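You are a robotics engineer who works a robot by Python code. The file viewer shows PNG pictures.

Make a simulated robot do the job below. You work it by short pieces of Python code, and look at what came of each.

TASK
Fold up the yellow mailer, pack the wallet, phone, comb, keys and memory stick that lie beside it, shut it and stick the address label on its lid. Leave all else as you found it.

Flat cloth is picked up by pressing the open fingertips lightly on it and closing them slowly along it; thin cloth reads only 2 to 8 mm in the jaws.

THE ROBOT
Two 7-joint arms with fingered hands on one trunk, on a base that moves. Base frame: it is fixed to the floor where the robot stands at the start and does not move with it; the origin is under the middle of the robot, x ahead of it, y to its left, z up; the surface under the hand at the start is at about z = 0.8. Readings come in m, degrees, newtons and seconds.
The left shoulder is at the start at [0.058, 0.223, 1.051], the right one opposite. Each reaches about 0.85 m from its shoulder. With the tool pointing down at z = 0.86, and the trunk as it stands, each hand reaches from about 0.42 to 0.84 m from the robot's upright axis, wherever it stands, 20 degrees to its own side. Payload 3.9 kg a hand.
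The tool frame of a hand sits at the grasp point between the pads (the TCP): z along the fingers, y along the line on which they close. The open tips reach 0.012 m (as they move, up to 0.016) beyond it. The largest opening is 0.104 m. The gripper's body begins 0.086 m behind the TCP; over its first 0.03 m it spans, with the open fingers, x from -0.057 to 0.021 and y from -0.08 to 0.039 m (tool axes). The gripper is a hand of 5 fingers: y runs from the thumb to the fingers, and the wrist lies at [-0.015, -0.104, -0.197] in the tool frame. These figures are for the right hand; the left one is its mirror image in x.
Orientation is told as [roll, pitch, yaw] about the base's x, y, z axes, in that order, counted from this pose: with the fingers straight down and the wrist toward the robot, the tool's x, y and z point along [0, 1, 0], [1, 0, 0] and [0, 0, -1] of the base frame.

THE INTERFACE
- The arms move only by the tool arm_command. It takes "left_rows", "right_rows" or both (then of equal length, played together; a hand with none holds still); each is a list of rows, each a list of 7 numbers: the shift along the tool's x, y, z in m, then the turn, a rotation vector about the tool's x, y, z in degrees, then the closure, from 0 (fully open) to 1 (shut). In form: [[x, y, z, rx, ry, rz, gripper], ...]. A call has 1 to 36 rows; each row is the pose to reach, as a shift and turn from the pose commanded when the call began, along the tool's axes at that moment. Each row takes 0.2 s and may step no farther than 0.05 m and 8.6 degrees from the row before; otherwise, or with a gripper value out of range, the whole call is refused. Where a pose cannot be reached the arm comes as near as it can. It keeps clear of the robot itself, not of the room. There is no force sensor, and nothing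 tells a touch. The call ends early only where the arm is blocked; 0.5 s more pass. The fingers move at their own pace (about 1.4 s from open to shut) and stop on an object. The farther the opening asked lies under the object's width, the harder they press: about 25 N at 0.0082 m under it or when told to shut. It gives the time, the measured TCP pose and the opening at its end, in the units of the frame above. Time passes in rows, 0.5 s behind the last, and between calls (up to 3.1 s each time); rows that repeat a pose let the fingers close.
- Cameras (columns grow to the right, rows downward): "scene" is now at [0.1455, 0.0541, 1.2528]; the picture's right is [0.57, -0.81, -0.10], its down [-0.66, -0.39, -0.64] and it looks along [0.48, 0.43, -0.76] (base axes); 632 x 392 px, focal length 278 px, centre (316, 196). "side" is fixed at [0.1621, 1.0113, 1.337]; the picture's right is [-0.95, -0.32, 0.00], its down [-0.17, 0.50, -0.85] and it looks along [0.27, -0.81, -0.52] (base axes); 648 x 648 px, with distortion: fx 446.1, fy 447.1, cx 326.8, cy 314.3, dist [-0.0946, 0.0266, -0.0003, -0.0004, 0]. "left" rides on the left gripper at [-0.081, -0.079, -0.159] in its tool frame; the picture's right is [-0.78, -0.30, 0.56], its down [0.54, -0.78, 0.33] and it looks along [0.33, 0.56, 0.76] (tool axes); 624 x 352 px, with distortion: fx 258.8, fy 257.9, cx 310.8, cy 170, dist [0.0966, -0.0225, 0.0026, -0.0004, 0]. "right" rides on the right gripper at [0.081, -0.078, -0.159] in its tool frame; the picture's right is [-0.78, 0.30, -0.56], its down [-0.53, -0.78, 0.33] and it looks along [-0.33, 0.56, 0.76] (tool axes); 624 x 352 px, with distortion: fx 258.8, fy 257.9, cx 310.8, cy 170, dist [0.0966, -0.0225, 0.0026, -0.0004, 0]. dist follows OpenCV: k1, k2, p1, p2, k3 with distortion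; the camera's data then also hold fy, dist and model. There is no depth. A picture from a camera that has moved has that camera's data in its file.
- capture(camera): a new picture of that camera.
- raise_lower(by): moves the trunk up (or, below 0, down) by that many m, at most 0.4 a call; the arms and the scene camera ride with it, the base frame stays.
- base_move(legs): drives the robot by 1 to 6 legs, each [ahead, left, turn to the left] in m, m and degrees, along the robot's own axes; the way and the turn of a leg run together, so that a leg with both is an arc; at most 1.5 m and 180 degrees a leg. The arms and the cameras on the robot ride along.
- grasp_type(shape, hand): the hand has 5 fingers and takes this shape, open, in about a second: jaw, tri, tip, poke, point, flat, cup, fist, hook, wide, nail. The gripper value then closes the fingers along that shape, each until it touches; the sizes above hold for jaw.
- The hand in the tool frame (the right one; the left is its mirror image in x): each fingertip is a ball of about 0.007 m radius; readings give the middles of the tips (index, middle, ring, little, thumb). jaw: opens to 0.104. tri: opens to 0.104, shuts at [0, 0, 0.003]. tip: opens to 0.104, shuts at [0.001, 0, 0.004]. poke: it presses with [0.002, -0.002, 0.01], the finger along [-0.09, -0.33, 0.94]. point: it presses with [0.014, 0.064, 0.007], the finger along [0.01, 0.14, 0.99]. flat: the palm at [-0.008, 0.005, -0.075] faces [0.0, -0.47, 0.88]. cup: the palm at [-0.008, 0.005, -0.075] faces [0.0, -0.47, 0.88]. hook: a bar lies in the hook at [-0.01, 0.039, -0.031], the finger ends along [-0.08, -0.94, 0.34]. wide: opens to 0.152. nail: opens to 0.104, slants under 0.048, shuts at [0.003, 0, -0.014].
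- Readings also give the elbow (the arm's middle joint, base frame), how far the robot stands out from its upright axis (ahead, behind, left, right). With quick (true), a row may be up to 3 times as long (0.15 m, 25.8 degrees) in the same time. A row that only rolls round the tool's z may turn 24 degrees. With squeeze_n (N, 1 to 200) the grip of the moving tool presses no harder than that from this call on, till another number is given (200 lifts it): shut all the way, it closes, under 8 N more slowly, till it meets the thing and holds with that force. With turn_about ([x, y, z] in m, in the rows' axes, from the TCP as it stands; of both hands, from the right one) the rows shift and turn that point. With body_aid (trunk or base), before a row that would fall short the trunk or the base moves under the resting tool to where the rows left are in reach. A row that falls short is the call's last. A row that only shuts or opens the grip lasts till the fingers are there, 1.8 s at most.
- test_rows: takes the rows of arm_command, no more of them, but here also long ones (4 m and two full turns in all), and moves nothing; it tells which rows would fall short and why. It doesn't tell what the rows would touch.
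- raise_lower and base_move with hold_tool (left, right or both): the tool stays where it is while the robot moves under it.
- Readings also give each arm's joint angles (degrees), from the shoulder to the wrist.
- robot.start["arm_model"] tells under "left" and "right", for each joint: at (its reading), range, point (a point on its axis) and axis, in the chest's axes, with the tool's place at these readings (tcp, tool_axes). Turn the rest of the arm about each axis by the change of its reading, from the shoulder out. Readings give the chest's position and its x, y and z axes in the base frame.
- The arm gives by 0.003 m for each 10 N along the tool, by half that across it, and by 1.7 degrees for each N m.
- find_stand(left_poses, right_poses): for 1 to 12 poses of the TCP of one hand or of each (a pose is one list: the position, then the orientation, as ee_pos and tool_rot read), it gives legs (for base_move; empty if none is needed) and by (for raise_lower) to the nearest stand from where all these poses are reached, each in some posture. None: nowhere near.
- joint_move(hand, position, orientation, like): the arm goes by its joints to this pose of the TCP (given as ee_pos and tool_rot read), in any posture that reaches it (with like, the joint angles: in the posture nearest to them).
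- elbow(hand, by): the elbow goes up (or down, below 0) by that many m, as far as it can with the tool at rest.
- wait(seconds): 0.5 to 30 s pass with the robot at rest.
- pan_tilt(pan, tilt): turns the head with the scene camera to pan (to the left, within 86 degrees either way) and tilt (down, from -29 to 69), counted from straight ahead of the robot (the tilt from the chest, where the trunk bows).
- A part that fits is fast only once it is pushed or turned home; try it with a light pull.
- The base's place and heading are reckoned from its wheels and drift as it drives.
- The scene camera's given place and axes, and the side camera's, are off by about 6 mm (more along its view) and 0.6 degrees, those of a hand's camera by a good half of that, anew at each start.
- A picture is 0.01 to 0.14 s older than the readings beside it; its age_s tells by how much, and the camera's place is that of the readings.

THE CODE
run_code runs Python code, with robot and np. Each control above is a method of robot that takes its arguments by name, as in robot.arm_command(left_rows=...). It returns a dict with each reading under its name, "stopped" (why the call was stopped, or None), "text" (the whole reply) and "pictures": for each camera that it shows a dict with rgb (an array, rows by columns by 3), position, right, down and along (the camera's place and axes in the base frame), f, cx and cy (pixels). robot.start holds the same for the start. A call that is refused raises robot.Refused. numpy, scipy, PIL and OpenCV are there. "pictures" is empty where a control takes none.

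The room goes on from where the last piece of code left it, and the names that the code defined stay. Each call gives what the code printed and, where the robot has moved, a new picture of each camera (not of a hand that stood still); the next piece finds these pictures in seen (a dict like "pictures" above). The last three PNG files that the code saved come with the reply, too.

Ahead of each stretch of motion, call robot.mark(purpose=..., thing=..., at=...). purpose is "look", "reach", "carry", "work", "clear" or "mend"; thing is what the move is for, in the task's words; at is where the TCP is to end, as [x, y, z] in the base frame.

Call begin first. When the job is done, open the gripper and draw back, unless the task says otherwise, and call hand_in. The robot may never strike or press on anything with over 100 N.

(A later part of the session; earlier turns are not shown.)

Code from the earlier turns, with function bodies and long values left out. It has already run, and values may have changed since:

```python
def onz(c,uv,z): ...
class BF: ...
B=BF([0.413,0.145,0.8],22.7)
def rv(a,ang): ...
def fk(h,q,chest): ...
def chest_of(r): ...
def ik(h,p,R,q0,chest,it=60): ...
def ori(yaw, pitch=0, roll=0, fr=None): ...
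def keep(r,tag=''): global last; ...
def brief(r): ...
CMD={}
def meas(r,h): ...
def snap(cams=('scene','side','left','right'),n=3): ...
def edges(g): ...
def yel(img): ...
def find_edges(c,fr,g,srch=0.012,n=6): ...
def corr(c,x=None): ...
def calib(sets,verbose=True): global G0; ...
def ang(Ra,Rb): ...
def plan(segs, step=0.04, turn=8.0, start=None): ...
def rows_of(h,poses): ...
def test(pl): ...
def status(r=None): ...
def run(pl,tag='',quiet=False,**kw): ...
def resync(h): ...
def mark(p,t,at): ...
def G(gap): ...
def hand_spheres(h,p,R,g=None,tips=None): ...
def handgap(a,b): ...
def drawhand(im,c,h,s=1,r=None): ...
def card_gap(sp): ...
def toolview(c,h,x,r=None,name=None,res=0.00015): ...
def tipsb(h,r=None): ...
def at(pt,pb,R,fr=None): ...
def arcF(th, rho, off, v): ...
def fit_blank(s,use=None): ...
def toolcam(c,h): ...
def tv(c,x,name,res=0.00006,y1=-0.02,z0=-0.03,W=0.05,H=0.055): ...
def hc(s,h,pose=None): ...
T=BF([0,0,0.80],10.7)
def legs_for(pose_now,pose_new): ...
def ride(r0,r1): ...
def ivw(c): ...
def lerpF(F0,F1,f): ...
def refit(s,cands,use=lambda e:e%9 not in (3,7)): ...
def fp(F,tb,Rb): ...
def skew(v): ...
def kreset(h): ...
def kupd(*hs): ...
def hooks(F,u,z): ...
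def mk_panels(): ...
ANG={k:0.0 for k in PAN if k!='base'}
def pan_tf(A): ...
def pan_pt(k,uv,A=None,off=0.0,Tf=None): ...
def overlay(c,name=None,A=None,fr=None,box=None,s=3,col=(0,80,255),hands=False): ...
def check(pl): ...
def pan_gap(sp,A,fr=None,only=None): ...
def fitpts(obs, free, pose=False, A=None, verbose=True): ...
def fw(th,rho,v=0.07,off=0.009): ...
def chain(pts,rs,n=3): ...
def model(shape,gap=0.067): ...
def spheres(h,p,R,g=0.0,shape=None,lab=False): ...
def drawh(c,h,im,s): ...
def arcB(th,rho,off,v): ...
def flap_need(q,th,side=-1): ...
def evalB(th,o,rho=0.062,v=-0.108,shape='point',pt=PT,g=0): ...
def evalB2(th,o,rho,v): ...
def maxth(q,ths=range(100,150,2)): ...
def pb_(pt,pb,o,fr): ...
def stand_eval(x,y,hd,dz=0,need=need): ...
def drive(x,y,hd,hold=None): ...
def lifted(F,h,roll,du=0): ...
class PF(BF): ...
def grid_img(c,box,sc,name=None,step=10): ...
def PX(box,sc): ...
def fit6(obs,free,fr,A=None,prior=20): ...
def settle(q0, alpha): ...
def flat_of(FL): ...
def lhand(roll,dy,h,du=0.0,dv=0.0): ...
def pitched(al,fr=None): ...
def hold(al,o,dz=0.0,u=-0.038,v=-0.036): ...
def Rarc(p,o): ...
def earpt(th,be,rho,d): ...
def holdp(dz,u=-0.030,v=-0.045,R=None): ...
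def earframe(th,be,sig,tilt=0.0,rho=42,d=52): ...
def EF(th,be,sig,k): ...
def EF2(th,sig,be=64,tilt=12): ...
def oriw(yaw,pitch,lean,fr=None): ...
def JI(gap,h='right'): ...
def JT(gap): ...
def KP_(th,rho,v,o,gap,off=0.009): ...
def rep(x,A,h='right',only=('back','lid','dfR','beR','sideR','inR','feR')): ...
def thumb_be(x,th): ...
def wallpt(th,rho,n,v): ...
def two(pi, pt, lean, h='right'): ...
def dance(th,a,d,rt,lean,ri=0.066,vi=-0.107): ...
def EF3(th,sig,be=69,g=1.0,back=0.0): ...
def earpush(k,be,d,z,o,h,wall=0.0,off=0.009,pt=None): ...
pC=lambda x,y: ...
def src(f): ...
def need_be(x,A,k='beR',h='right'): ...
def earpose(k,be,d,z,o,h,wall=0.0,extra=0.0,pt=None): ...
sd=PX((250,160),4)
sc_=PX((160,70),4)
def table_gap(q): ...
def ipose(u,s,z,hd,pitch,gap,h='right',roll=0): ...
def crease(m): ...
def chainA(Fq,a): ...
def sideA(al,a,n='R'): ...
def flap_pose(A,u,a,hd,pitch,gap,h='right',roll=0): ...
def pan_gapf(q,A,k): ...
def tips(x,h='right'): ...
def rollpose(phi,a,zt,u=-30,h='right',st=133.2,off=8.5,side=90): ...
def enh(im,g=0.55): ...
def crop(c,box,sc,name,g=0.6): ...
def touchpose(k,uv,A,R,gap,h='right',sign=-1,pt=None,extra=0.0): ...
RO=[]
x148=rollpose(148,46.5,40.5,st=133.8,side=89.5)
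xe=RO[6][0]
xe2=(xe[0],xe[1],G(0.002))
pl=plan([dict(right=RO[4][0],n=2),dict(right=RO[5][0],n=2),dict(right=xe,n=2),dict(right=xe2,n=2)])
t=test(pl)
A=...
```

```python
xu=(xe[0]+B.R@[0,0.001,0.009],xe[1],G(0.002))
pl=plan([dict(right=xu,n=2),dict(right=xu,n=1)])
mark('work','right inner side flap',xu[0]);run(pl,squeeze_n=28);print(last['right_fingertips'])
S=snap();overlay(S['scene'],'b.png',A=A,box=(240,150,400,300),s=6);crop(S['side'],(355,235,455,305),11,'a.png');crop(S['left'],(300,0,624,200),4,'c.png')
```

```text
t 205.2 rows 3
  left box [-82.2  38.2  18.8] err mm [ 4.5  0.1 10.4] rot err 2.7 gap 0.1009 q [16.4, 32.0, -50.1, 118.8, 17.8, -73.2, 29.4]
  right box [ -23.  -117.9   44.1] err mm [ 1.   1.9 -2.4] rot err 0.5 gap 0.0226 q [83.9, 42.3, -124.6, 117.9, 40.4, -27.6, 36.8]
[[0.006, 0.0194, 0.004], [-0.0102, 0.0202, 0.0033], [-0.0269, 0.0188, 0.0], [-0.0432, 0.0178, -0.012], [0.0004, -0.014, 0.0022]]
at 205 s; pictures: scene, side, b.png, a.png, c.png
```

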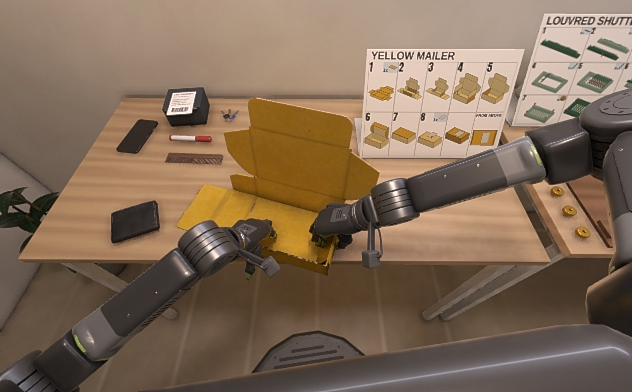

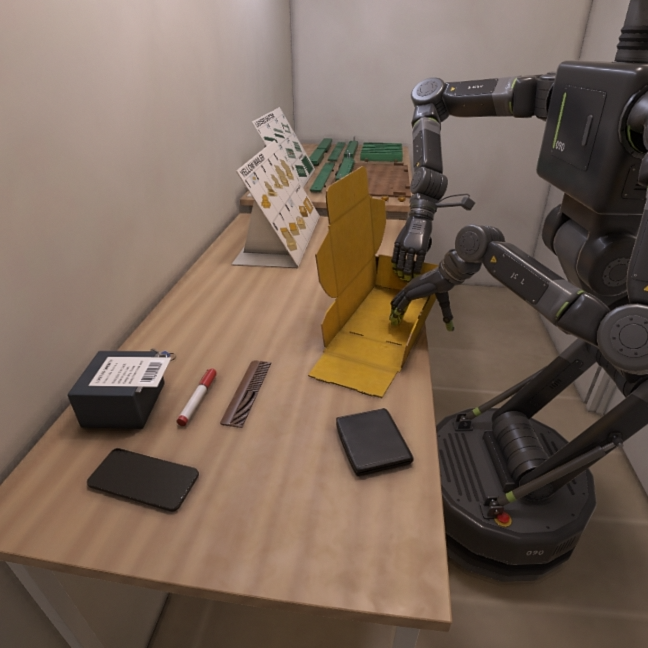

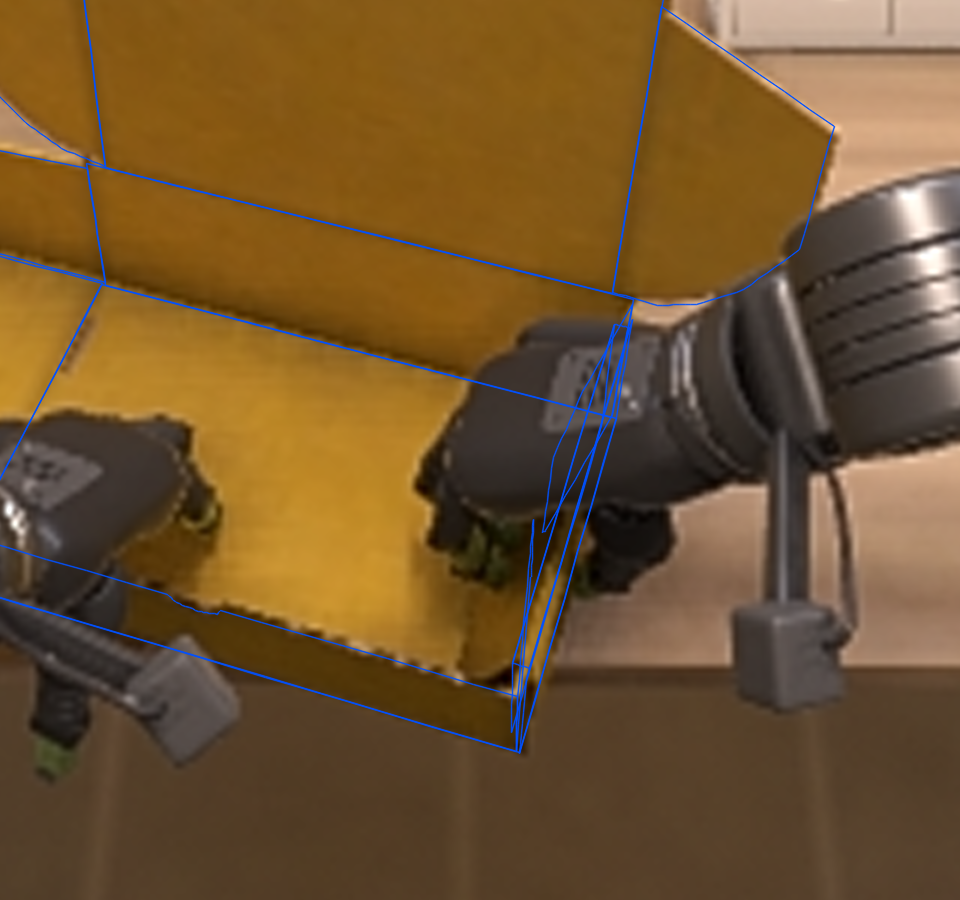

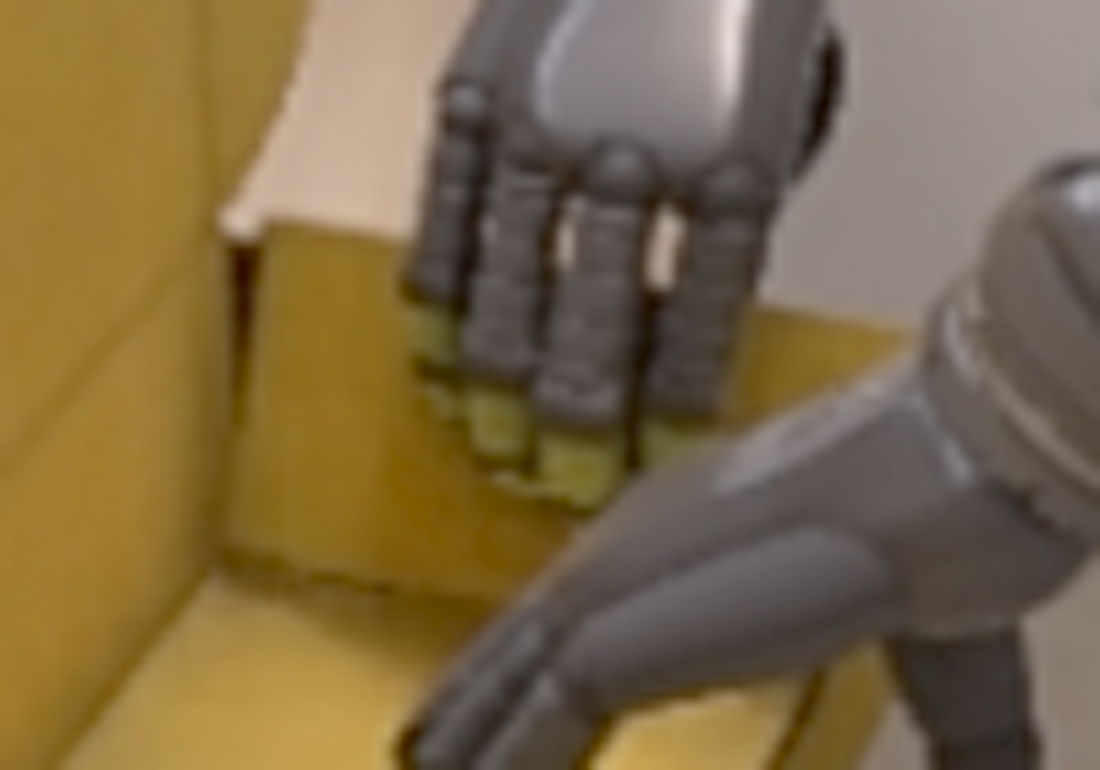

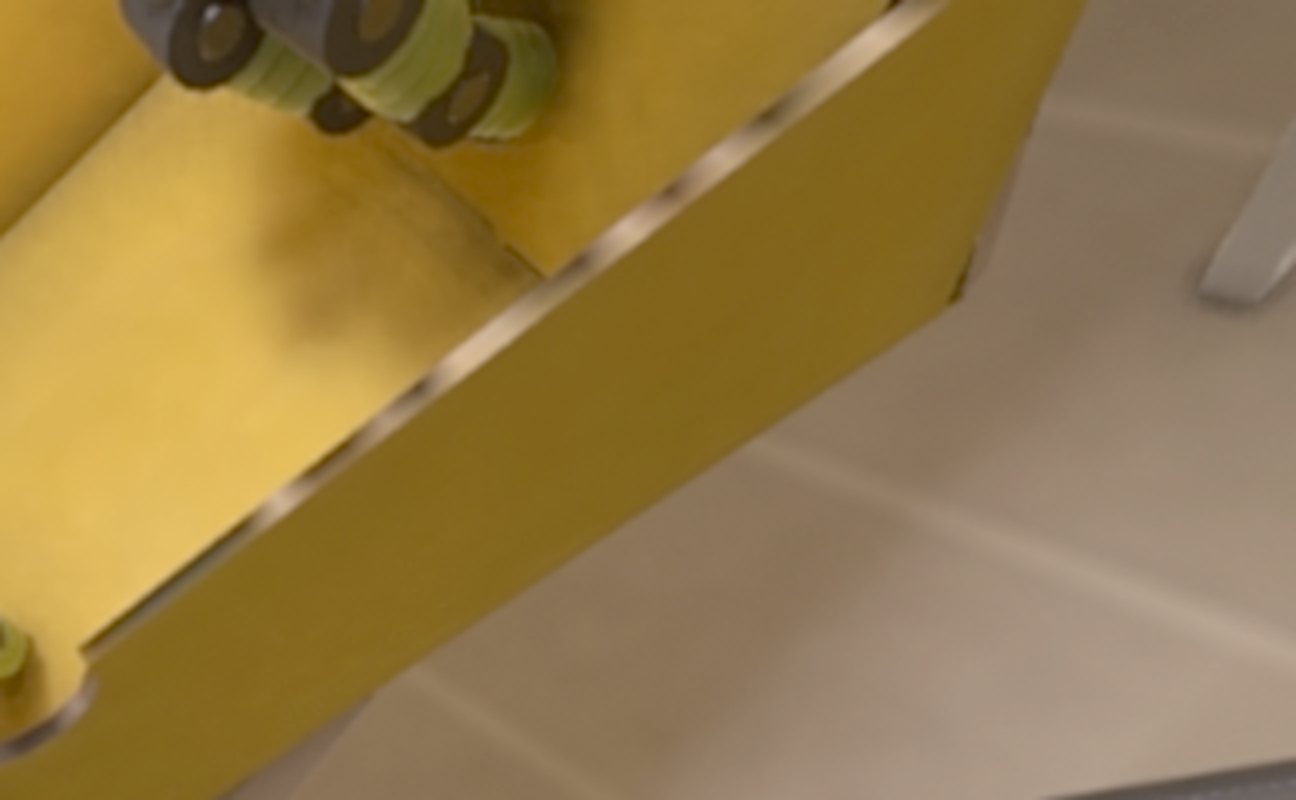

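```python
S=snap(n=8)
crop(S['right'],(210,130,370,250),7,'a.png',0.8);crop(S['scene'],(300,235,345,280),20,'b.png',0.7);crop(S['left'],(390,0,560,90),7,'c.png',0.8)
print(tips((*meas(last,'right'),G(0.019))))
```

```text
(array([ -29., -102.,   40.]), array([ -23., -135.,   43.]))
at 205 s; pictures: a.png, b.png, c.png
```

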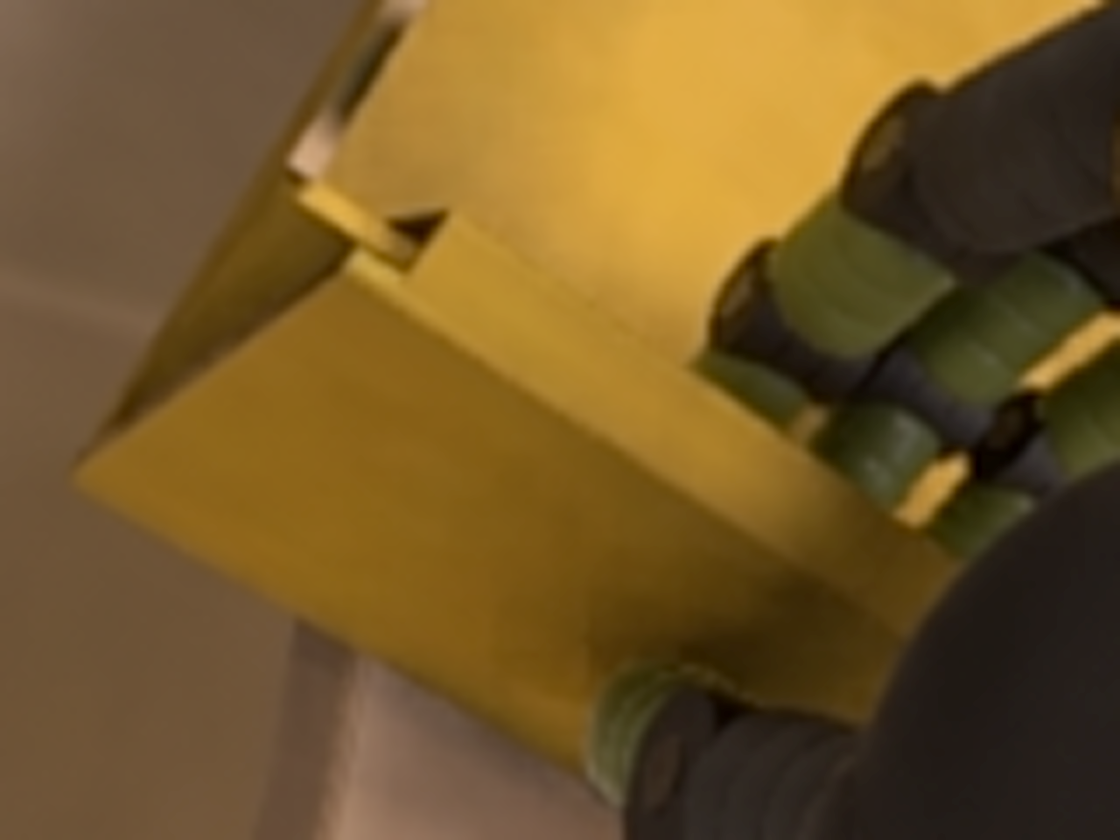

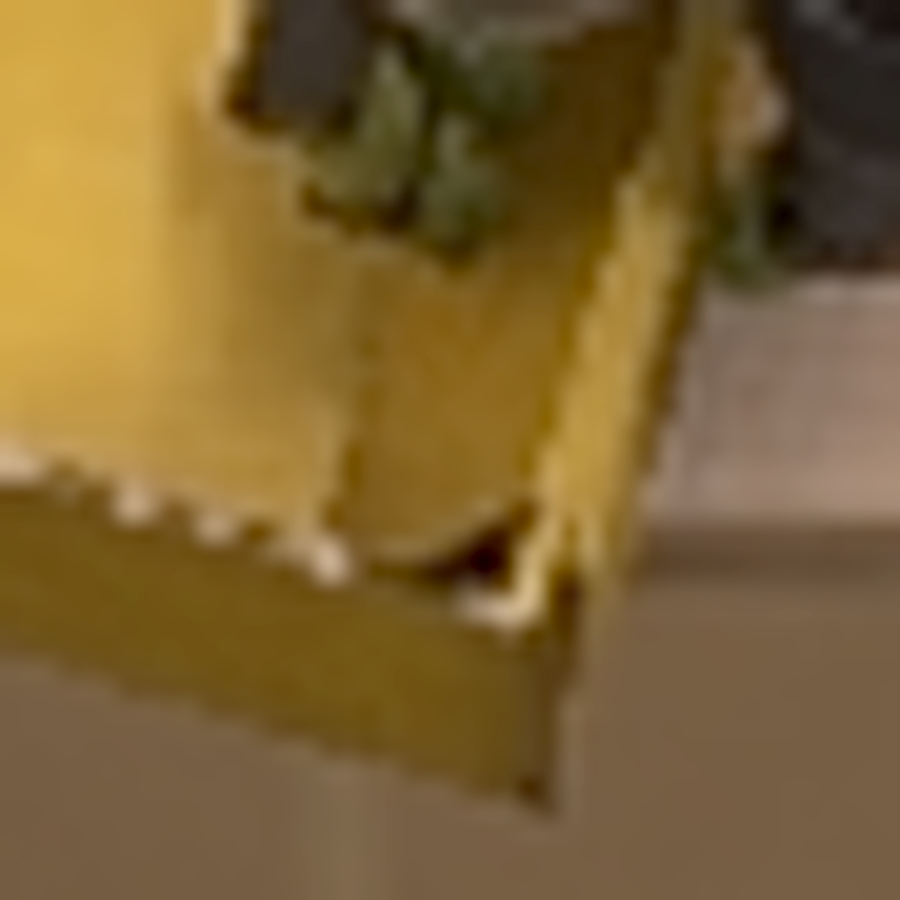

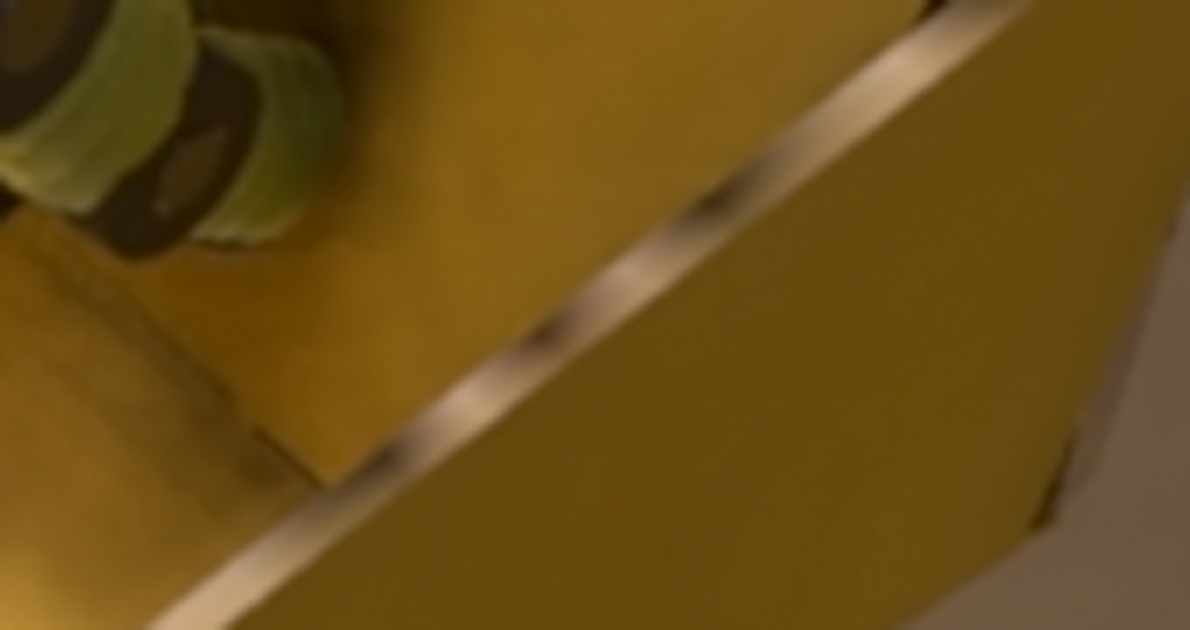

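```python
r7=PX((210,130),7);s20=PX((300,235),20);l7=PX((390,0),7);s11=PX((355,235),11)
cl=corr(S['left'])
for z in (0.002,0.006,0.010):
    print(z,[np.round(B.b(onz(cl,l7(*p),0.8005+z))*1000,1) for p in [(130,262),(245,415),(255,430),(325,488)]], np.round(B.b(onz(corr(S['side']),s11(228,545),0.8005+z))*1000,1),np.round(B.b(onz(corr(S['scene']),s20(350,430),0.8005+z))*1000,1))
obs=[(S['side'],'inL',(72.7,286),sd(233,858)),(S['side'],'inL',(-72.7,286),sd(528,948)),(S['scene'],'inL',(72.7,286),sc_(177,462)),(S['scene'],'inL',(-72.7,286),sc_(65,632)),(S['scene'],'sideR',(-79.5,-124),s20(545,812)),(S['left'],'sideR',(-79.5,-124),l7(1045,528)),
(S['right'],'sideR',(-79.5,-124),r7(75,477)),(S['right'],'sideR',(-79.5,-202.5),r7(352,262)),(S['right'],'inR',(-75.5,-209),r7(447,216)),(S['right'],'front',(-156,-122.5),r7(303,170)),
(S['scene'],'inR',(-75.5,-209),s20(538,500)),(S['scene'],'sideR',(-79.5,-202.5),s20(590,565)),(S['side'],'inR',(72.7,-286),s11(228,545)),(S['side'],'inR',(75.5,-209),s11(268,232)),(S['side'],'back',(157,-122),s11(222,240))]
FLj,ALj=fit6(obs,['front','back','sideR','stripR','inR'],PF(B.c,B.R),A=dict(ANG,sideR=88,stripR=80,inR=83))
for k,uv in [('beR',(151,-172)),('stripR',(0,-202.5)),('inR',(0,-209)),('inR',(0,-286))]: print(k,uv,np.round(pan_pt(k,uv,dict(ALj,beR=91))*1000,1))
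overlay(S['right'],'a.png',A=dict(ALj,feR=90,beR=90),fr=FLj,box=(210,130,370,250),s=7);overlay(S['left'],'c.png',A=dict(ALj,feR=90,beR=90),fr=FLj,box=(390,0,560,90),s=7)
```

```text
0.002 [array([[  6.9, -97.9,   2. ]]), array([[-19.2, -94.1,   2. ]]), array([[-21.5, -93.7,   2. ]]), array([[-32.5, -93.8,   2. ]])] [[  79.  -108.8    2. ]] [[-40.5 -89.9   2. ]]
0.006 [array([[  3.3, -96.7,   6. ]]), array([[-22.2, -93. ,   6. ]]), array([[-24.4, -92.5,   6. ]]), array([[-35.2, -92.7,   6. ]])] [[  76.6 -101.5    6. ]] [[-42.1 -90.4   6. ]]
0.01 [array([[ -0.2, -95.4,  10. ]]), array([[-25.2, -91.8,  10. ]]), array([[-27.3, -91.4,  10. ]]), array([[-37.8, -91.5,  10. ]])] [[ 74.3 -94.2  10. ]] [[-43.7 -90.8  10. ]]
T [333.757   61.2538   1.204 ] rpy [-0.3 -0.6 -5.8] {'front': 84.4, 'back': 82.4, 'sideR': 88.0, 'stripR': 78.4, 'inR': 82.1} res 2.9 0.91
beR (151, -172) [  39.  -121.1   78.8]
stripR (0, -202.5) [   0.  -126.8   79.2]
inR (0, -209) [   0.  -120.5   80.7]
inR (0, -286) [  0.  -92.1   9.1]
at 205 s; pictures: a.png, c.png
```

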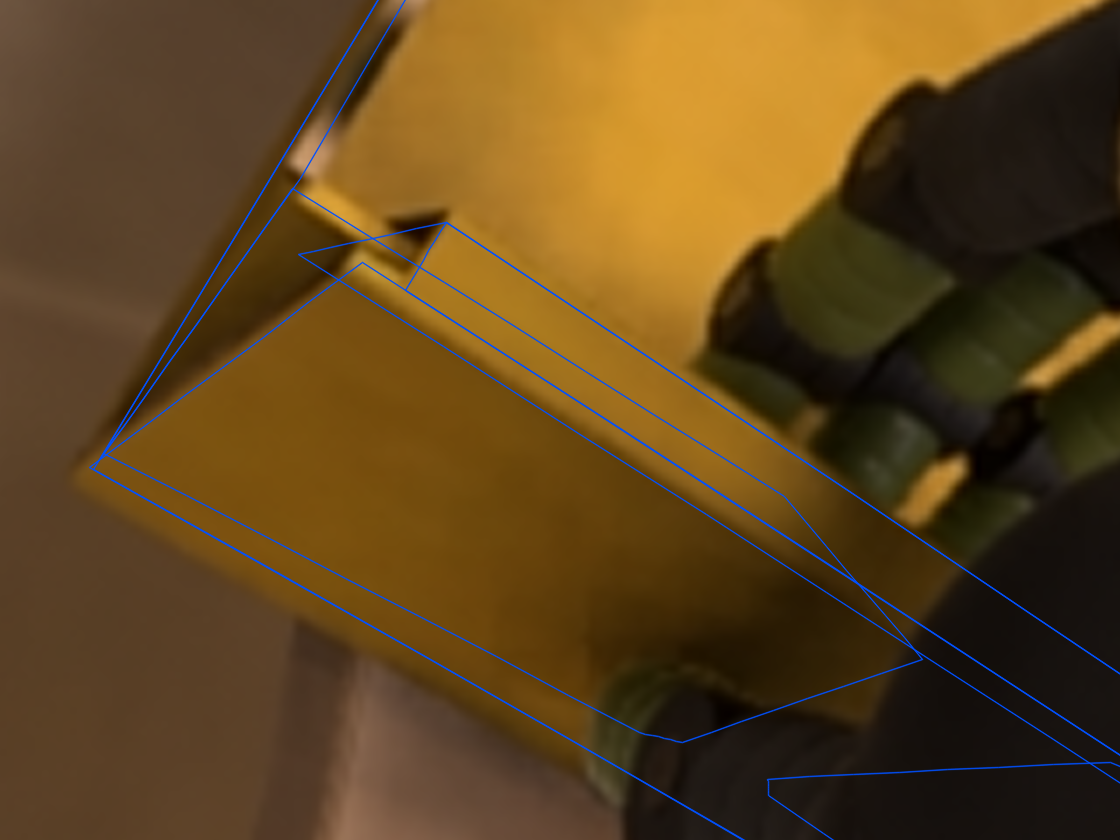

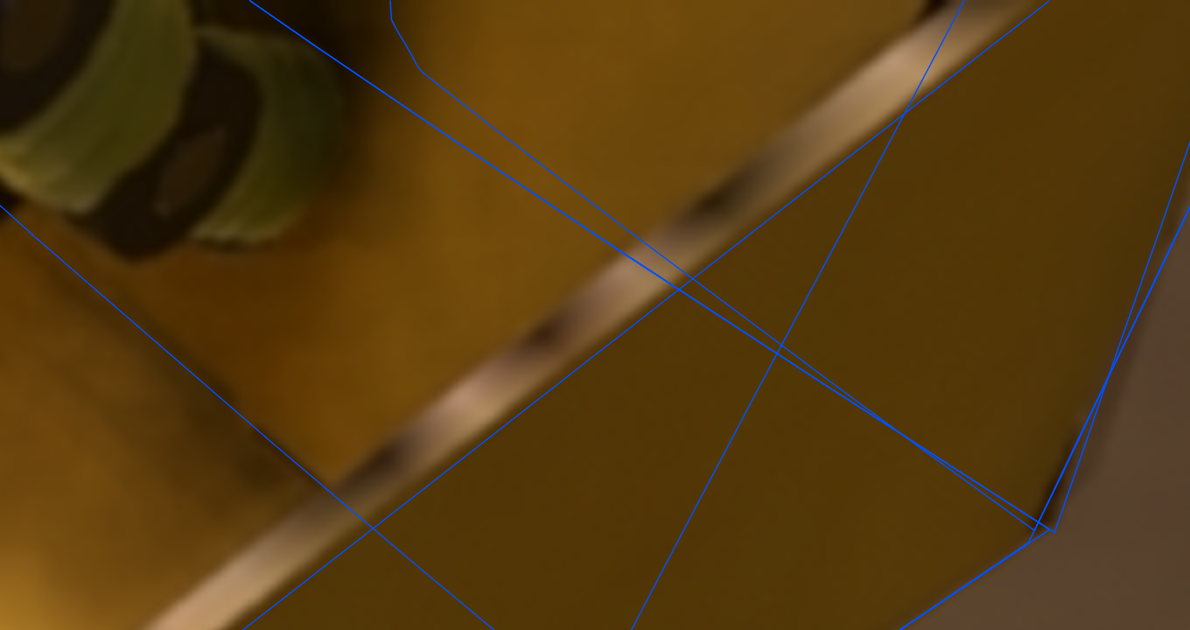

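```python
ANG.update(front=84.4,back=82.3,lid=-2,feR=90,beR=92,sideR=88,stripR=79,inR=81,dfR=15)
def lpose(u,v,z,hd,pitch,gap,roll=0):
    R=ori(hd,pitch,roll);return (at(JI(gap/1000,'left'),np.array([u,v,z])/1000,R),R,G(gap/1000))
L1=lpose(-28,62,95,-4,-2,100);L2=lpose(40,135,235,-8,12,90);L3=lpose(128,140,250,-10,15,80);L4=lpose(130,140,196,-10,15,80)
Aup=dict(ANG,back=90,lid=3)
L5=touchpose('dfL',(274,140),Aup,L4[1],80,h='left')
pr,Rr_=meas(last,'right');Rn=(CMD['right'][0]+B.R@[0.0005,0.001,-0.003],CMD['right'][1],CMD['right'][2])
sA=[dict(right=Rn,n=1),dict(left=L1,step=0.045),dict(left=L2,step=0.045),dict(left=L3,step=0.045),dict(left=L4)]
onlyL=('front','back','lid','tuck','dfL','beL')
for x in plan(sA)['left']: print(*tips(x,'left'),rep(x,ANG,'left',only=onlyL))
print(*tips(L5,'left'),rep(L5,Aup,'left',only=onlyL))
pl=plan(sA+[dict(left=L5,step=0.012)]);check(pl);t=test(pl)
```

```text
[-31.  28.  -2.] [-144.   42.   13.] low -10 fing | front 6th back 97fi lid 112fi tuck 205pa beL 106fi dfL 117fi
[-30.  39.  31.] [-144.   53.   42.] low 22 fing | front 28th back 101fi lid 104fi tuck 188pa beL 106fi dfL 107fi
[-29.  51.  63.] [-143.   65.   71.] low 54 fing | front 45th back 105fi lid 105fi tuck 173in beL 107fi dfL 106fi
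[-28.  62.  95.] [-142.   76.  100.] low 87 fing | front 51th back 108fi lid 108fi tuck 158fi beL 111fi dfL 109fi
[-11.  80. 130.] [-122.   96.  128.] low 120 thumb | front 53th back 103fi lid 97fi tuck 129fi beL 105fi dfL 97fi
[  6.  98. 165.] [-102.  116.  157.] low 148 thumb | front 72th back 110fi lid 86fi tuck 105fi beL 112fi dfL 86fi
[ 23. 117. 200.] [-82. 136. 185.] low 177 thumb | front 100th back 129fi lid 78in tuck 86in beL 132fi dfL 75fi
[ 40. 135. 235.] [-61. 155. 214.] low 206 thumb | front 134th back 157in lid 70in tuck 71in beL 159fi dfL 65fi
[ 69. 137. 240.] [-28. 158. 218.] low 210 thumb | front 147th back 156in lid 45in tuck 46in beL 158fi dfL 41fi
[ 99. 138. 245.] [  5. 160. 222.] low 214 thumb | front 166th back 160in lid 27in tuck 26in beL 162th dfL 26in
[128. 140. 250.] [ 38. 162. 226.] low 218 thumb | front 189th back 153th lid 29in tuck 22in beL 152th dfL 31in
[129. 140. 223.] [ 39. 162. 199.] low 191 thumb | front 170th back 128th lid 22in tuck 21in beL 126th dfL 11in
[130. 140. 196.] [ 40. 162. 172.] low 164 thumb | front 154th back 104th lid 19in tuck 21in beL 101th dfL 7in
[ 83. 140. 196.] [ -7. 162. 172.] low 164 thumb | front 121th back 111in lid 18in tuck 21in beL 113in dfL 0in
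min hand gap 0.093 at row 0
TEST 17 every row is in reach
left fingertips at the last pose, as now bent (base frame): [[0.421, 0.251, 1.0], [0.426, 0.267, 0.999], [0.43, 0.283, 1.001], [0.428, 0.3, 1.02], [0.316, 0.287, 0.971]]
right fingertips at the last pose, as now bent (base frame): [[0.277, 0.025, 0.84], [0.294, 0.024, 0.841], [0.309, 0.021, 0.844], [0.325, 0.019, 0.856], [0.279, -0.009, 0.843]]
at 205 s; pictures: scene, side
```

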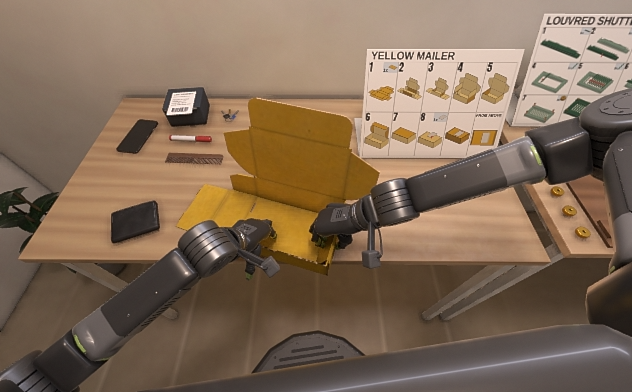

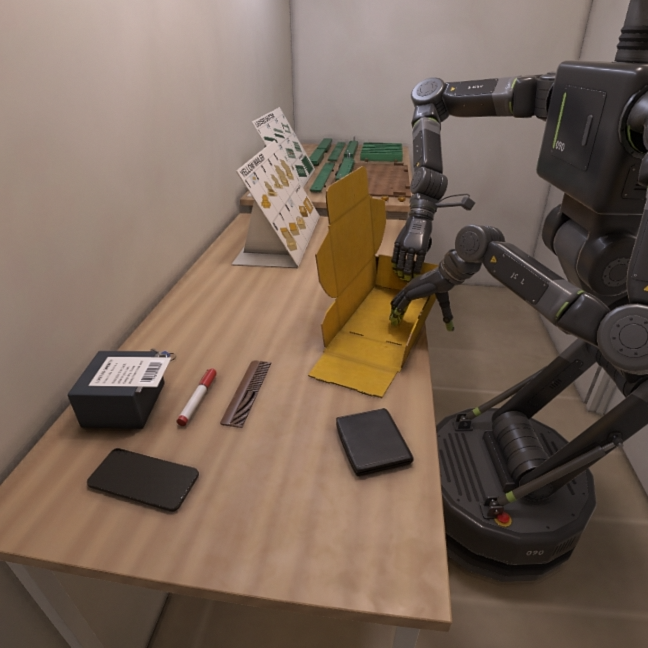

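```python
L3=lpose(133,141,250,-10,15,80);L4=lpose(135,141,196,-10,15,80)
sA=[dict(right=Rn,n=1),dict(left=L1,step=0.045),dict(left=L2,step=0.045),dict(left=L3,step=0.048),dict(left=L4)]
Ro_=(B.w([-0.0235,-0.1135,0.0435]),Rn[1],G(0.0265))
sB=[dict(right=Ro_,n=2),dict(left=L5,step=0.013)]
pl=plan(sA+sB);t=test(pl)
if 'short' not in t['text']:
    mark('mend','back wall of the mailer',L5[0]);run(pl);print(last['right_fingertips']);A=dict(Aup,stripR=76,inR=76)
    S=snap();overlay(S['side'],'a.png',A=A,box=(250,160,480,410),s=4);overlay(S['scene'],'b.png',A=A,box=(160,70,440,310),s=4)
```

```text
TEST 20 every row is in reach
left fingertips at the last pose, as now bent (base frame): [[0.421, 0.251, 1.0], [0.426, 0.267, 0.999], [0.43, 0.283, 1.001], [0.428, 0.3, 1.02], [0.316, 0.287, 0.971]]
right fingertips at the last pose, as now bent (base frame): [[0.277, 0.031, 0.84], [0.294, 0.029, 0.841], [0.31, 0.027, 0.844], [0.326, 0.024, 0.856], [0.28, -0.004, 0.843]]
t 210.5 rows 20
  left box [ 37.  154.3 185.9] err mm [-1.4  0.3 -0.9] rot err 0.1 gap 0.0801 q [34.1, 38.8, -34.0, 111.8, 45.8, -62.0, 9.6]
  right box [ -21.9 -114.2   42.4] err mm [ 1.6 -0.7 -1.1] rot err 0.3 gap 0.0233 q [83.2, 41.5, -124.0, 117.5, 40.4, -28.4, 37.1]
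[[0.006, 0.0194, 0.004], [-0.0106, 0.0183, 0.0047], [-0.0284, 0.0183, -0.0004], [-0.0428, 0.0159, -0.0123], [0.0002, -0.0181, 0.0026]]
at 210 s; pictures: scene, right, left, side, a.png, b.png
```

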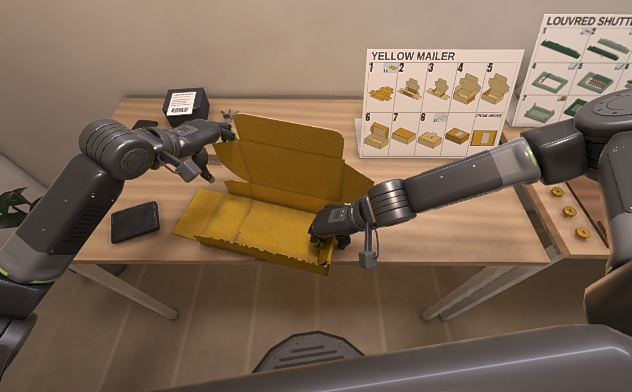

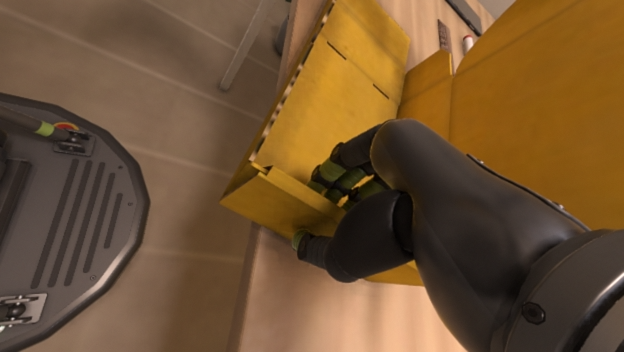

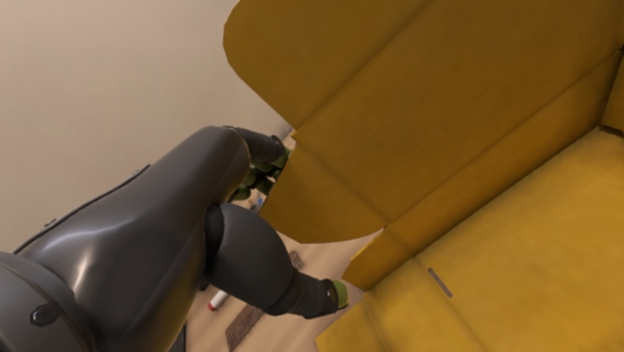

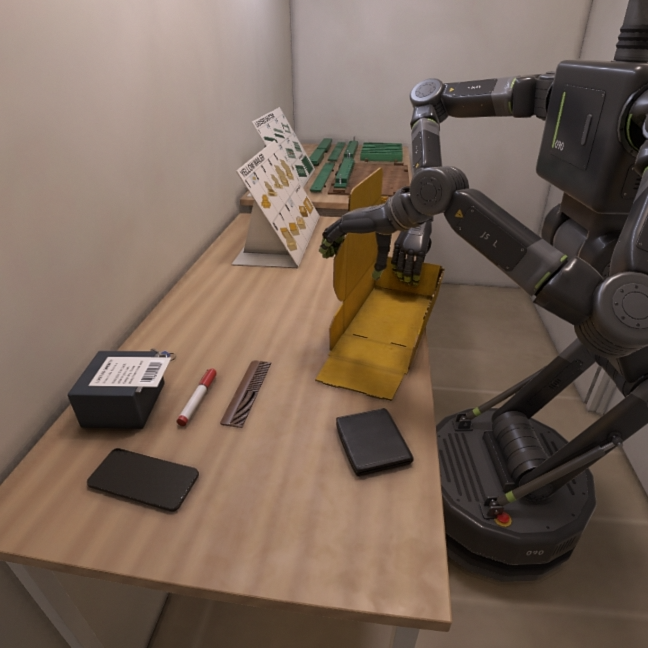

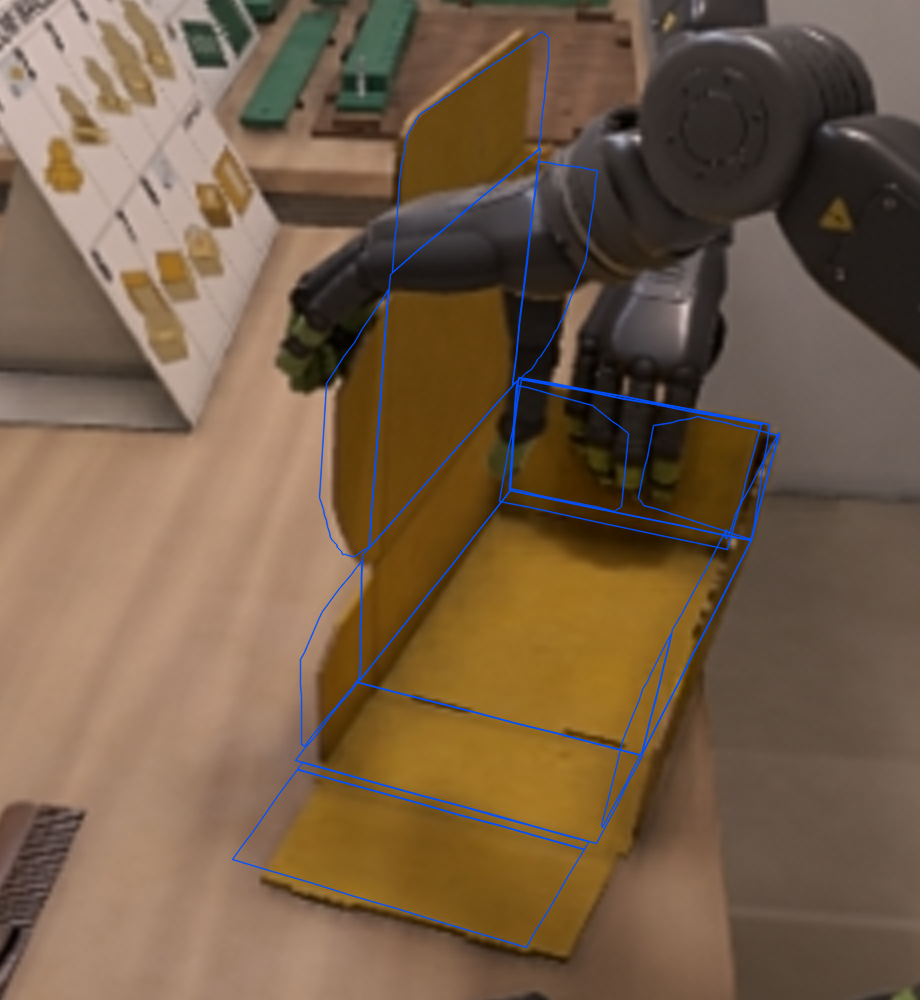

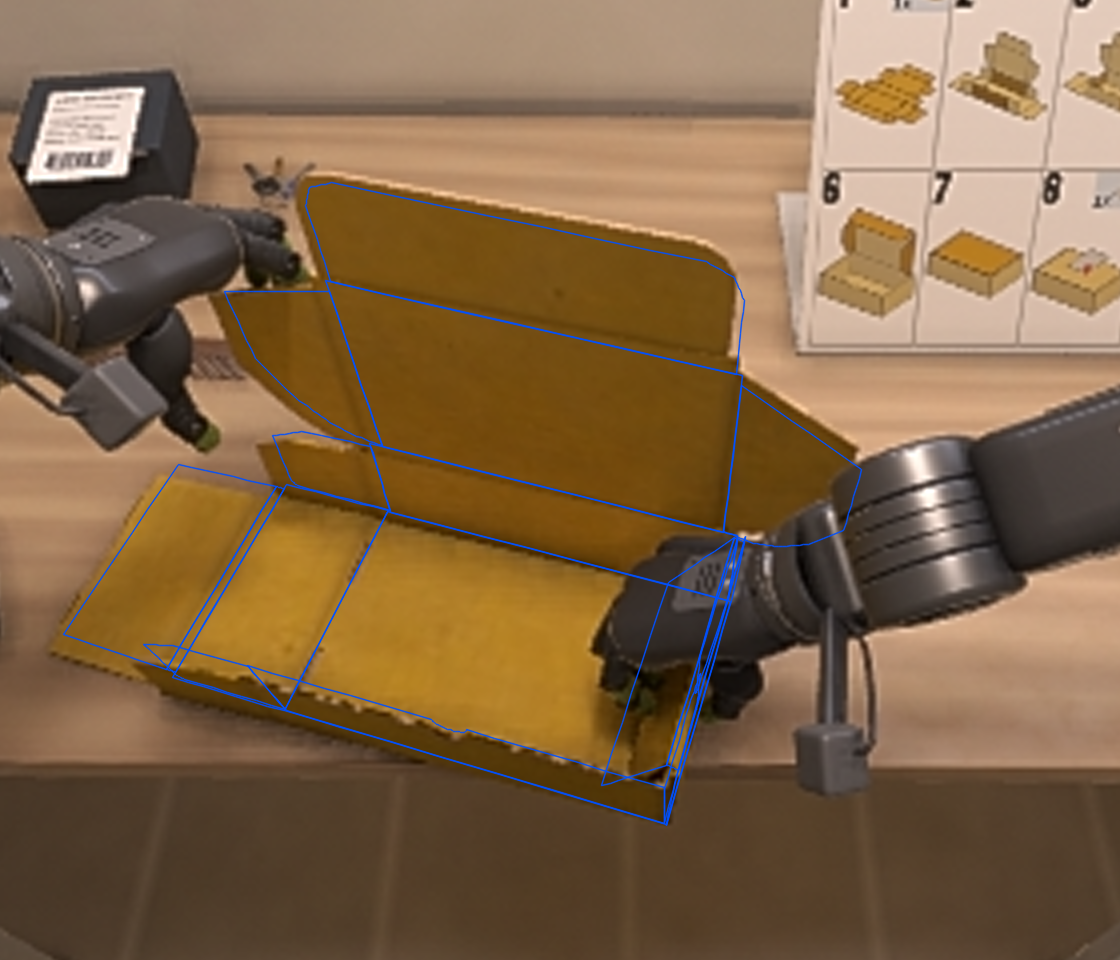

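```python
S=snap(n=6);l1=PX((0,0),1)
obs=[(S['side'],'inL',(72.7,286),sd(263,880)),(S['side'],'inL',(-72.7,286),sd(567,958)),(S['scene'],'inL',(72.7,286),sc_(168,476)),(S['scene'],'inL',(-72.7,286),sc_(50,652)),(S['scene'],'sideR',(-79.5,-124),sc_(668,826)),
(S['right'],'sideR',(-79.5,-124),(220,202)),(S['left'],'back',(157,122),(385,229)),(S['left'],'lid',(309,113),(293,131)),(S['left'],'back',(79,122),(415,256)),(S['scene'],'lid',(309,-113),sc_(738,358)),(S['left'],'inR',(72.7,-286),(600,124)),(S['side'],'back',(157,122),sd(372,565))]
FLk,ALk=fit6(obs,['back','lid','inR'],PF(B.c,B.R),A=dict(ANG,back=88,sideR=89,stripR=85,inR=85))
Fk=flat_of(FLk);print(T.b(Fk.c),Fk.yaw,Fk.b(meas(last,'right')[0])*1000)
crop(S['left'],(500,0,624,180),6,'a.png',0.6);crop(S['right'],(210,130,370,250),7,'b.png',0.8);overlay(S['left'],'c.png',A=ALk,fr=FLk,s=2)
```

```text
T [331.2022  63.7544   1.0674] rpy [ 0.1  0.3 -3.4] {'back': 90.1, 'lid': -0.8, 'inR': 77.8} res 2.4 1.07
[0.3312 0.0638 0.    ] -3.431981862930826 [ -24.119  -115.7895   42.4   ]
at 210 s; pictures: a.png, b.png, c.png
```

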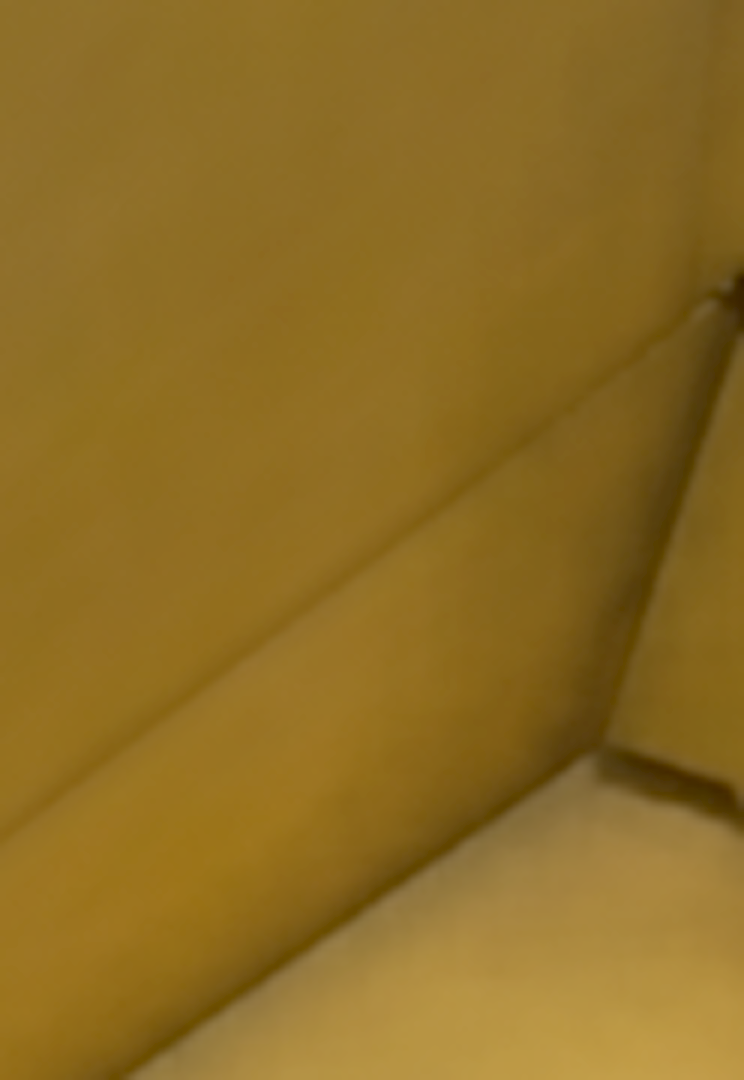

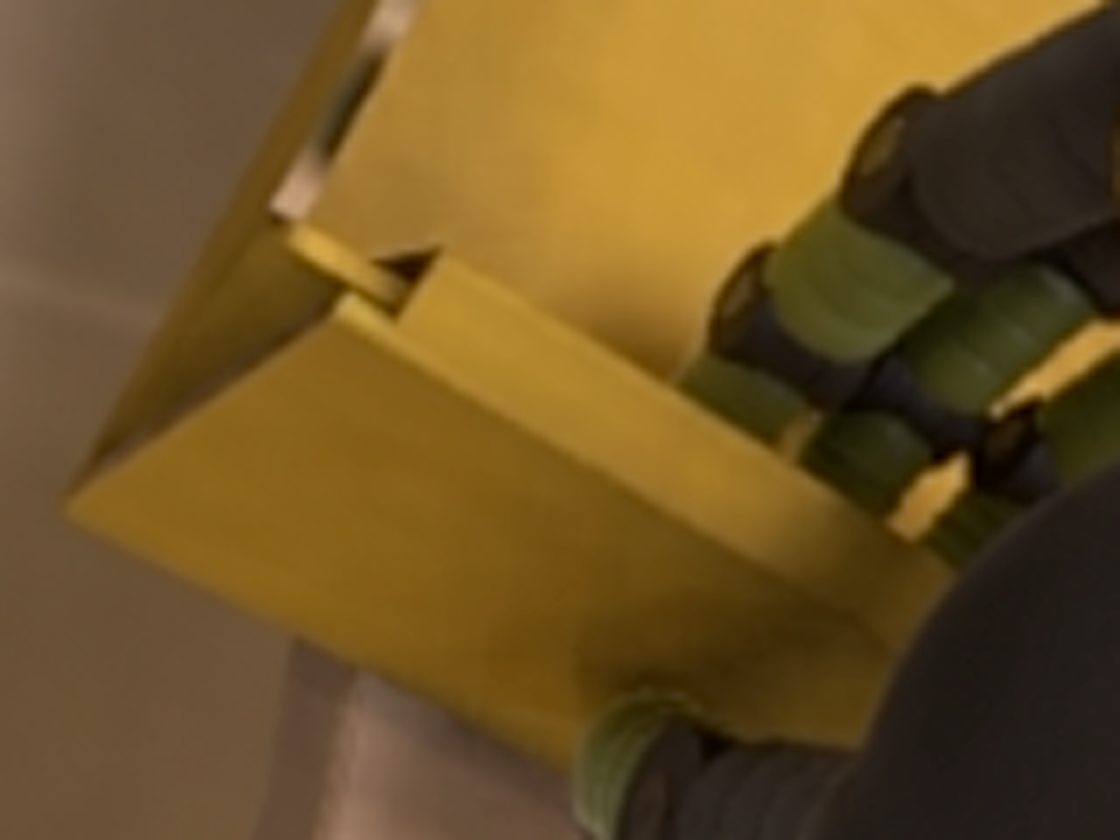

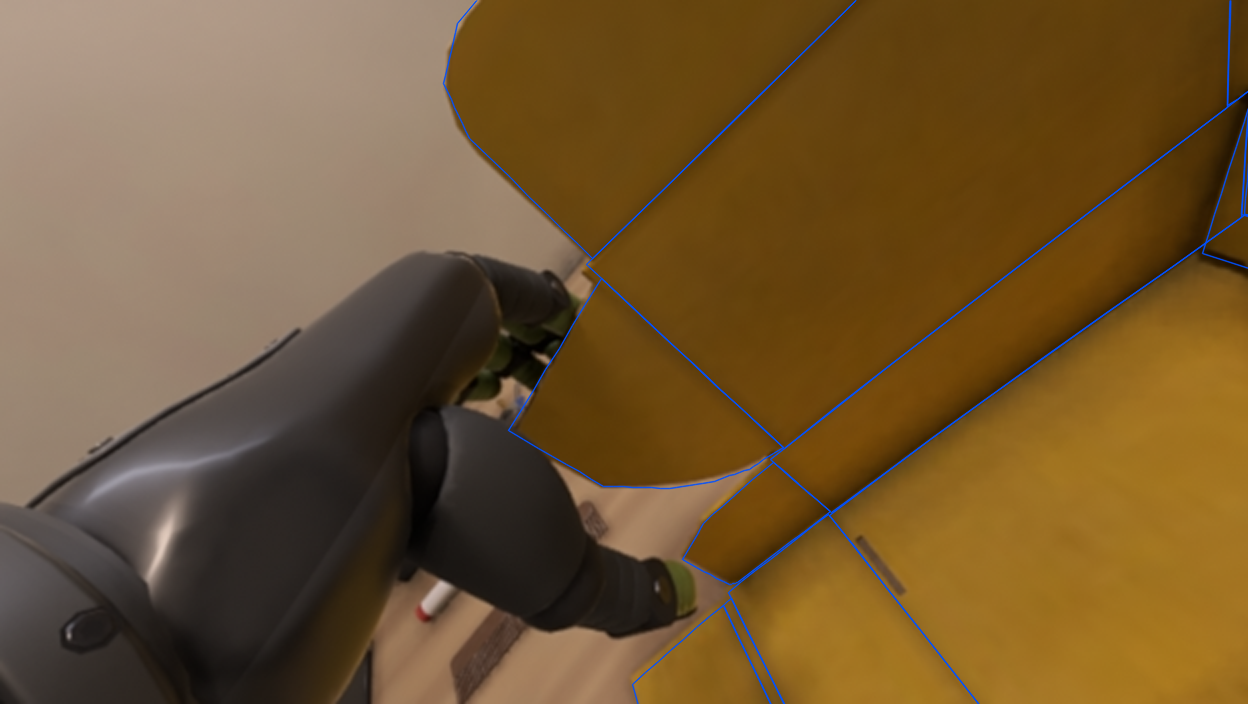

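```python
B.set(Fk.c,Fk.yaw)
xp=(CMD['right'][0]+B.R@[0,-0.005,-0.001],CMD['right'][1],G(0.0))
pl=plan([dict(right=xp,n=4),dict(right=xp,n=1)])
mark('work','right inner side flap',xp[0]);run(pl,squeeze_n=200);print(last['right_fingertips'])
S=snap(n=5);crop(S['left'],(500,0,624,180),6,'a.png',0.6);crop(S['right'],(210,130,370,250),7,'b.png',0.8);crop(S['side'],(355,235,455,305),11,'c.png')
```

```text
t 211.7 rows 5
  left box [ 46.4 149.7 185.8] err mm [-1.4  0.2 -1. ] rot err 0.1 gap 0.0801 q [34.1, 38.8, -34.0, 111.8, 45.8, -62.0, 9.6]
  right box [ -24.6 -121.5   42.8] err mm [ 1.1 -1.5  0.3] rot err 0.5 gap 0.0139 q [83.5, 42.4, -124.6, 117.8, 40.6, -27.8, 36.4]
[[0.0068, 0.0115, 0.0033], [-0.0107, 0.0132, 0.0029], [-0.0268, 0.0137, -0.0006], [-0.043, 0.0148, -0.0129], [0.0015, -0.0058, -0.0003]]
at 212 s; pictures: scene, right, side, a.png, b.png, c.png
```

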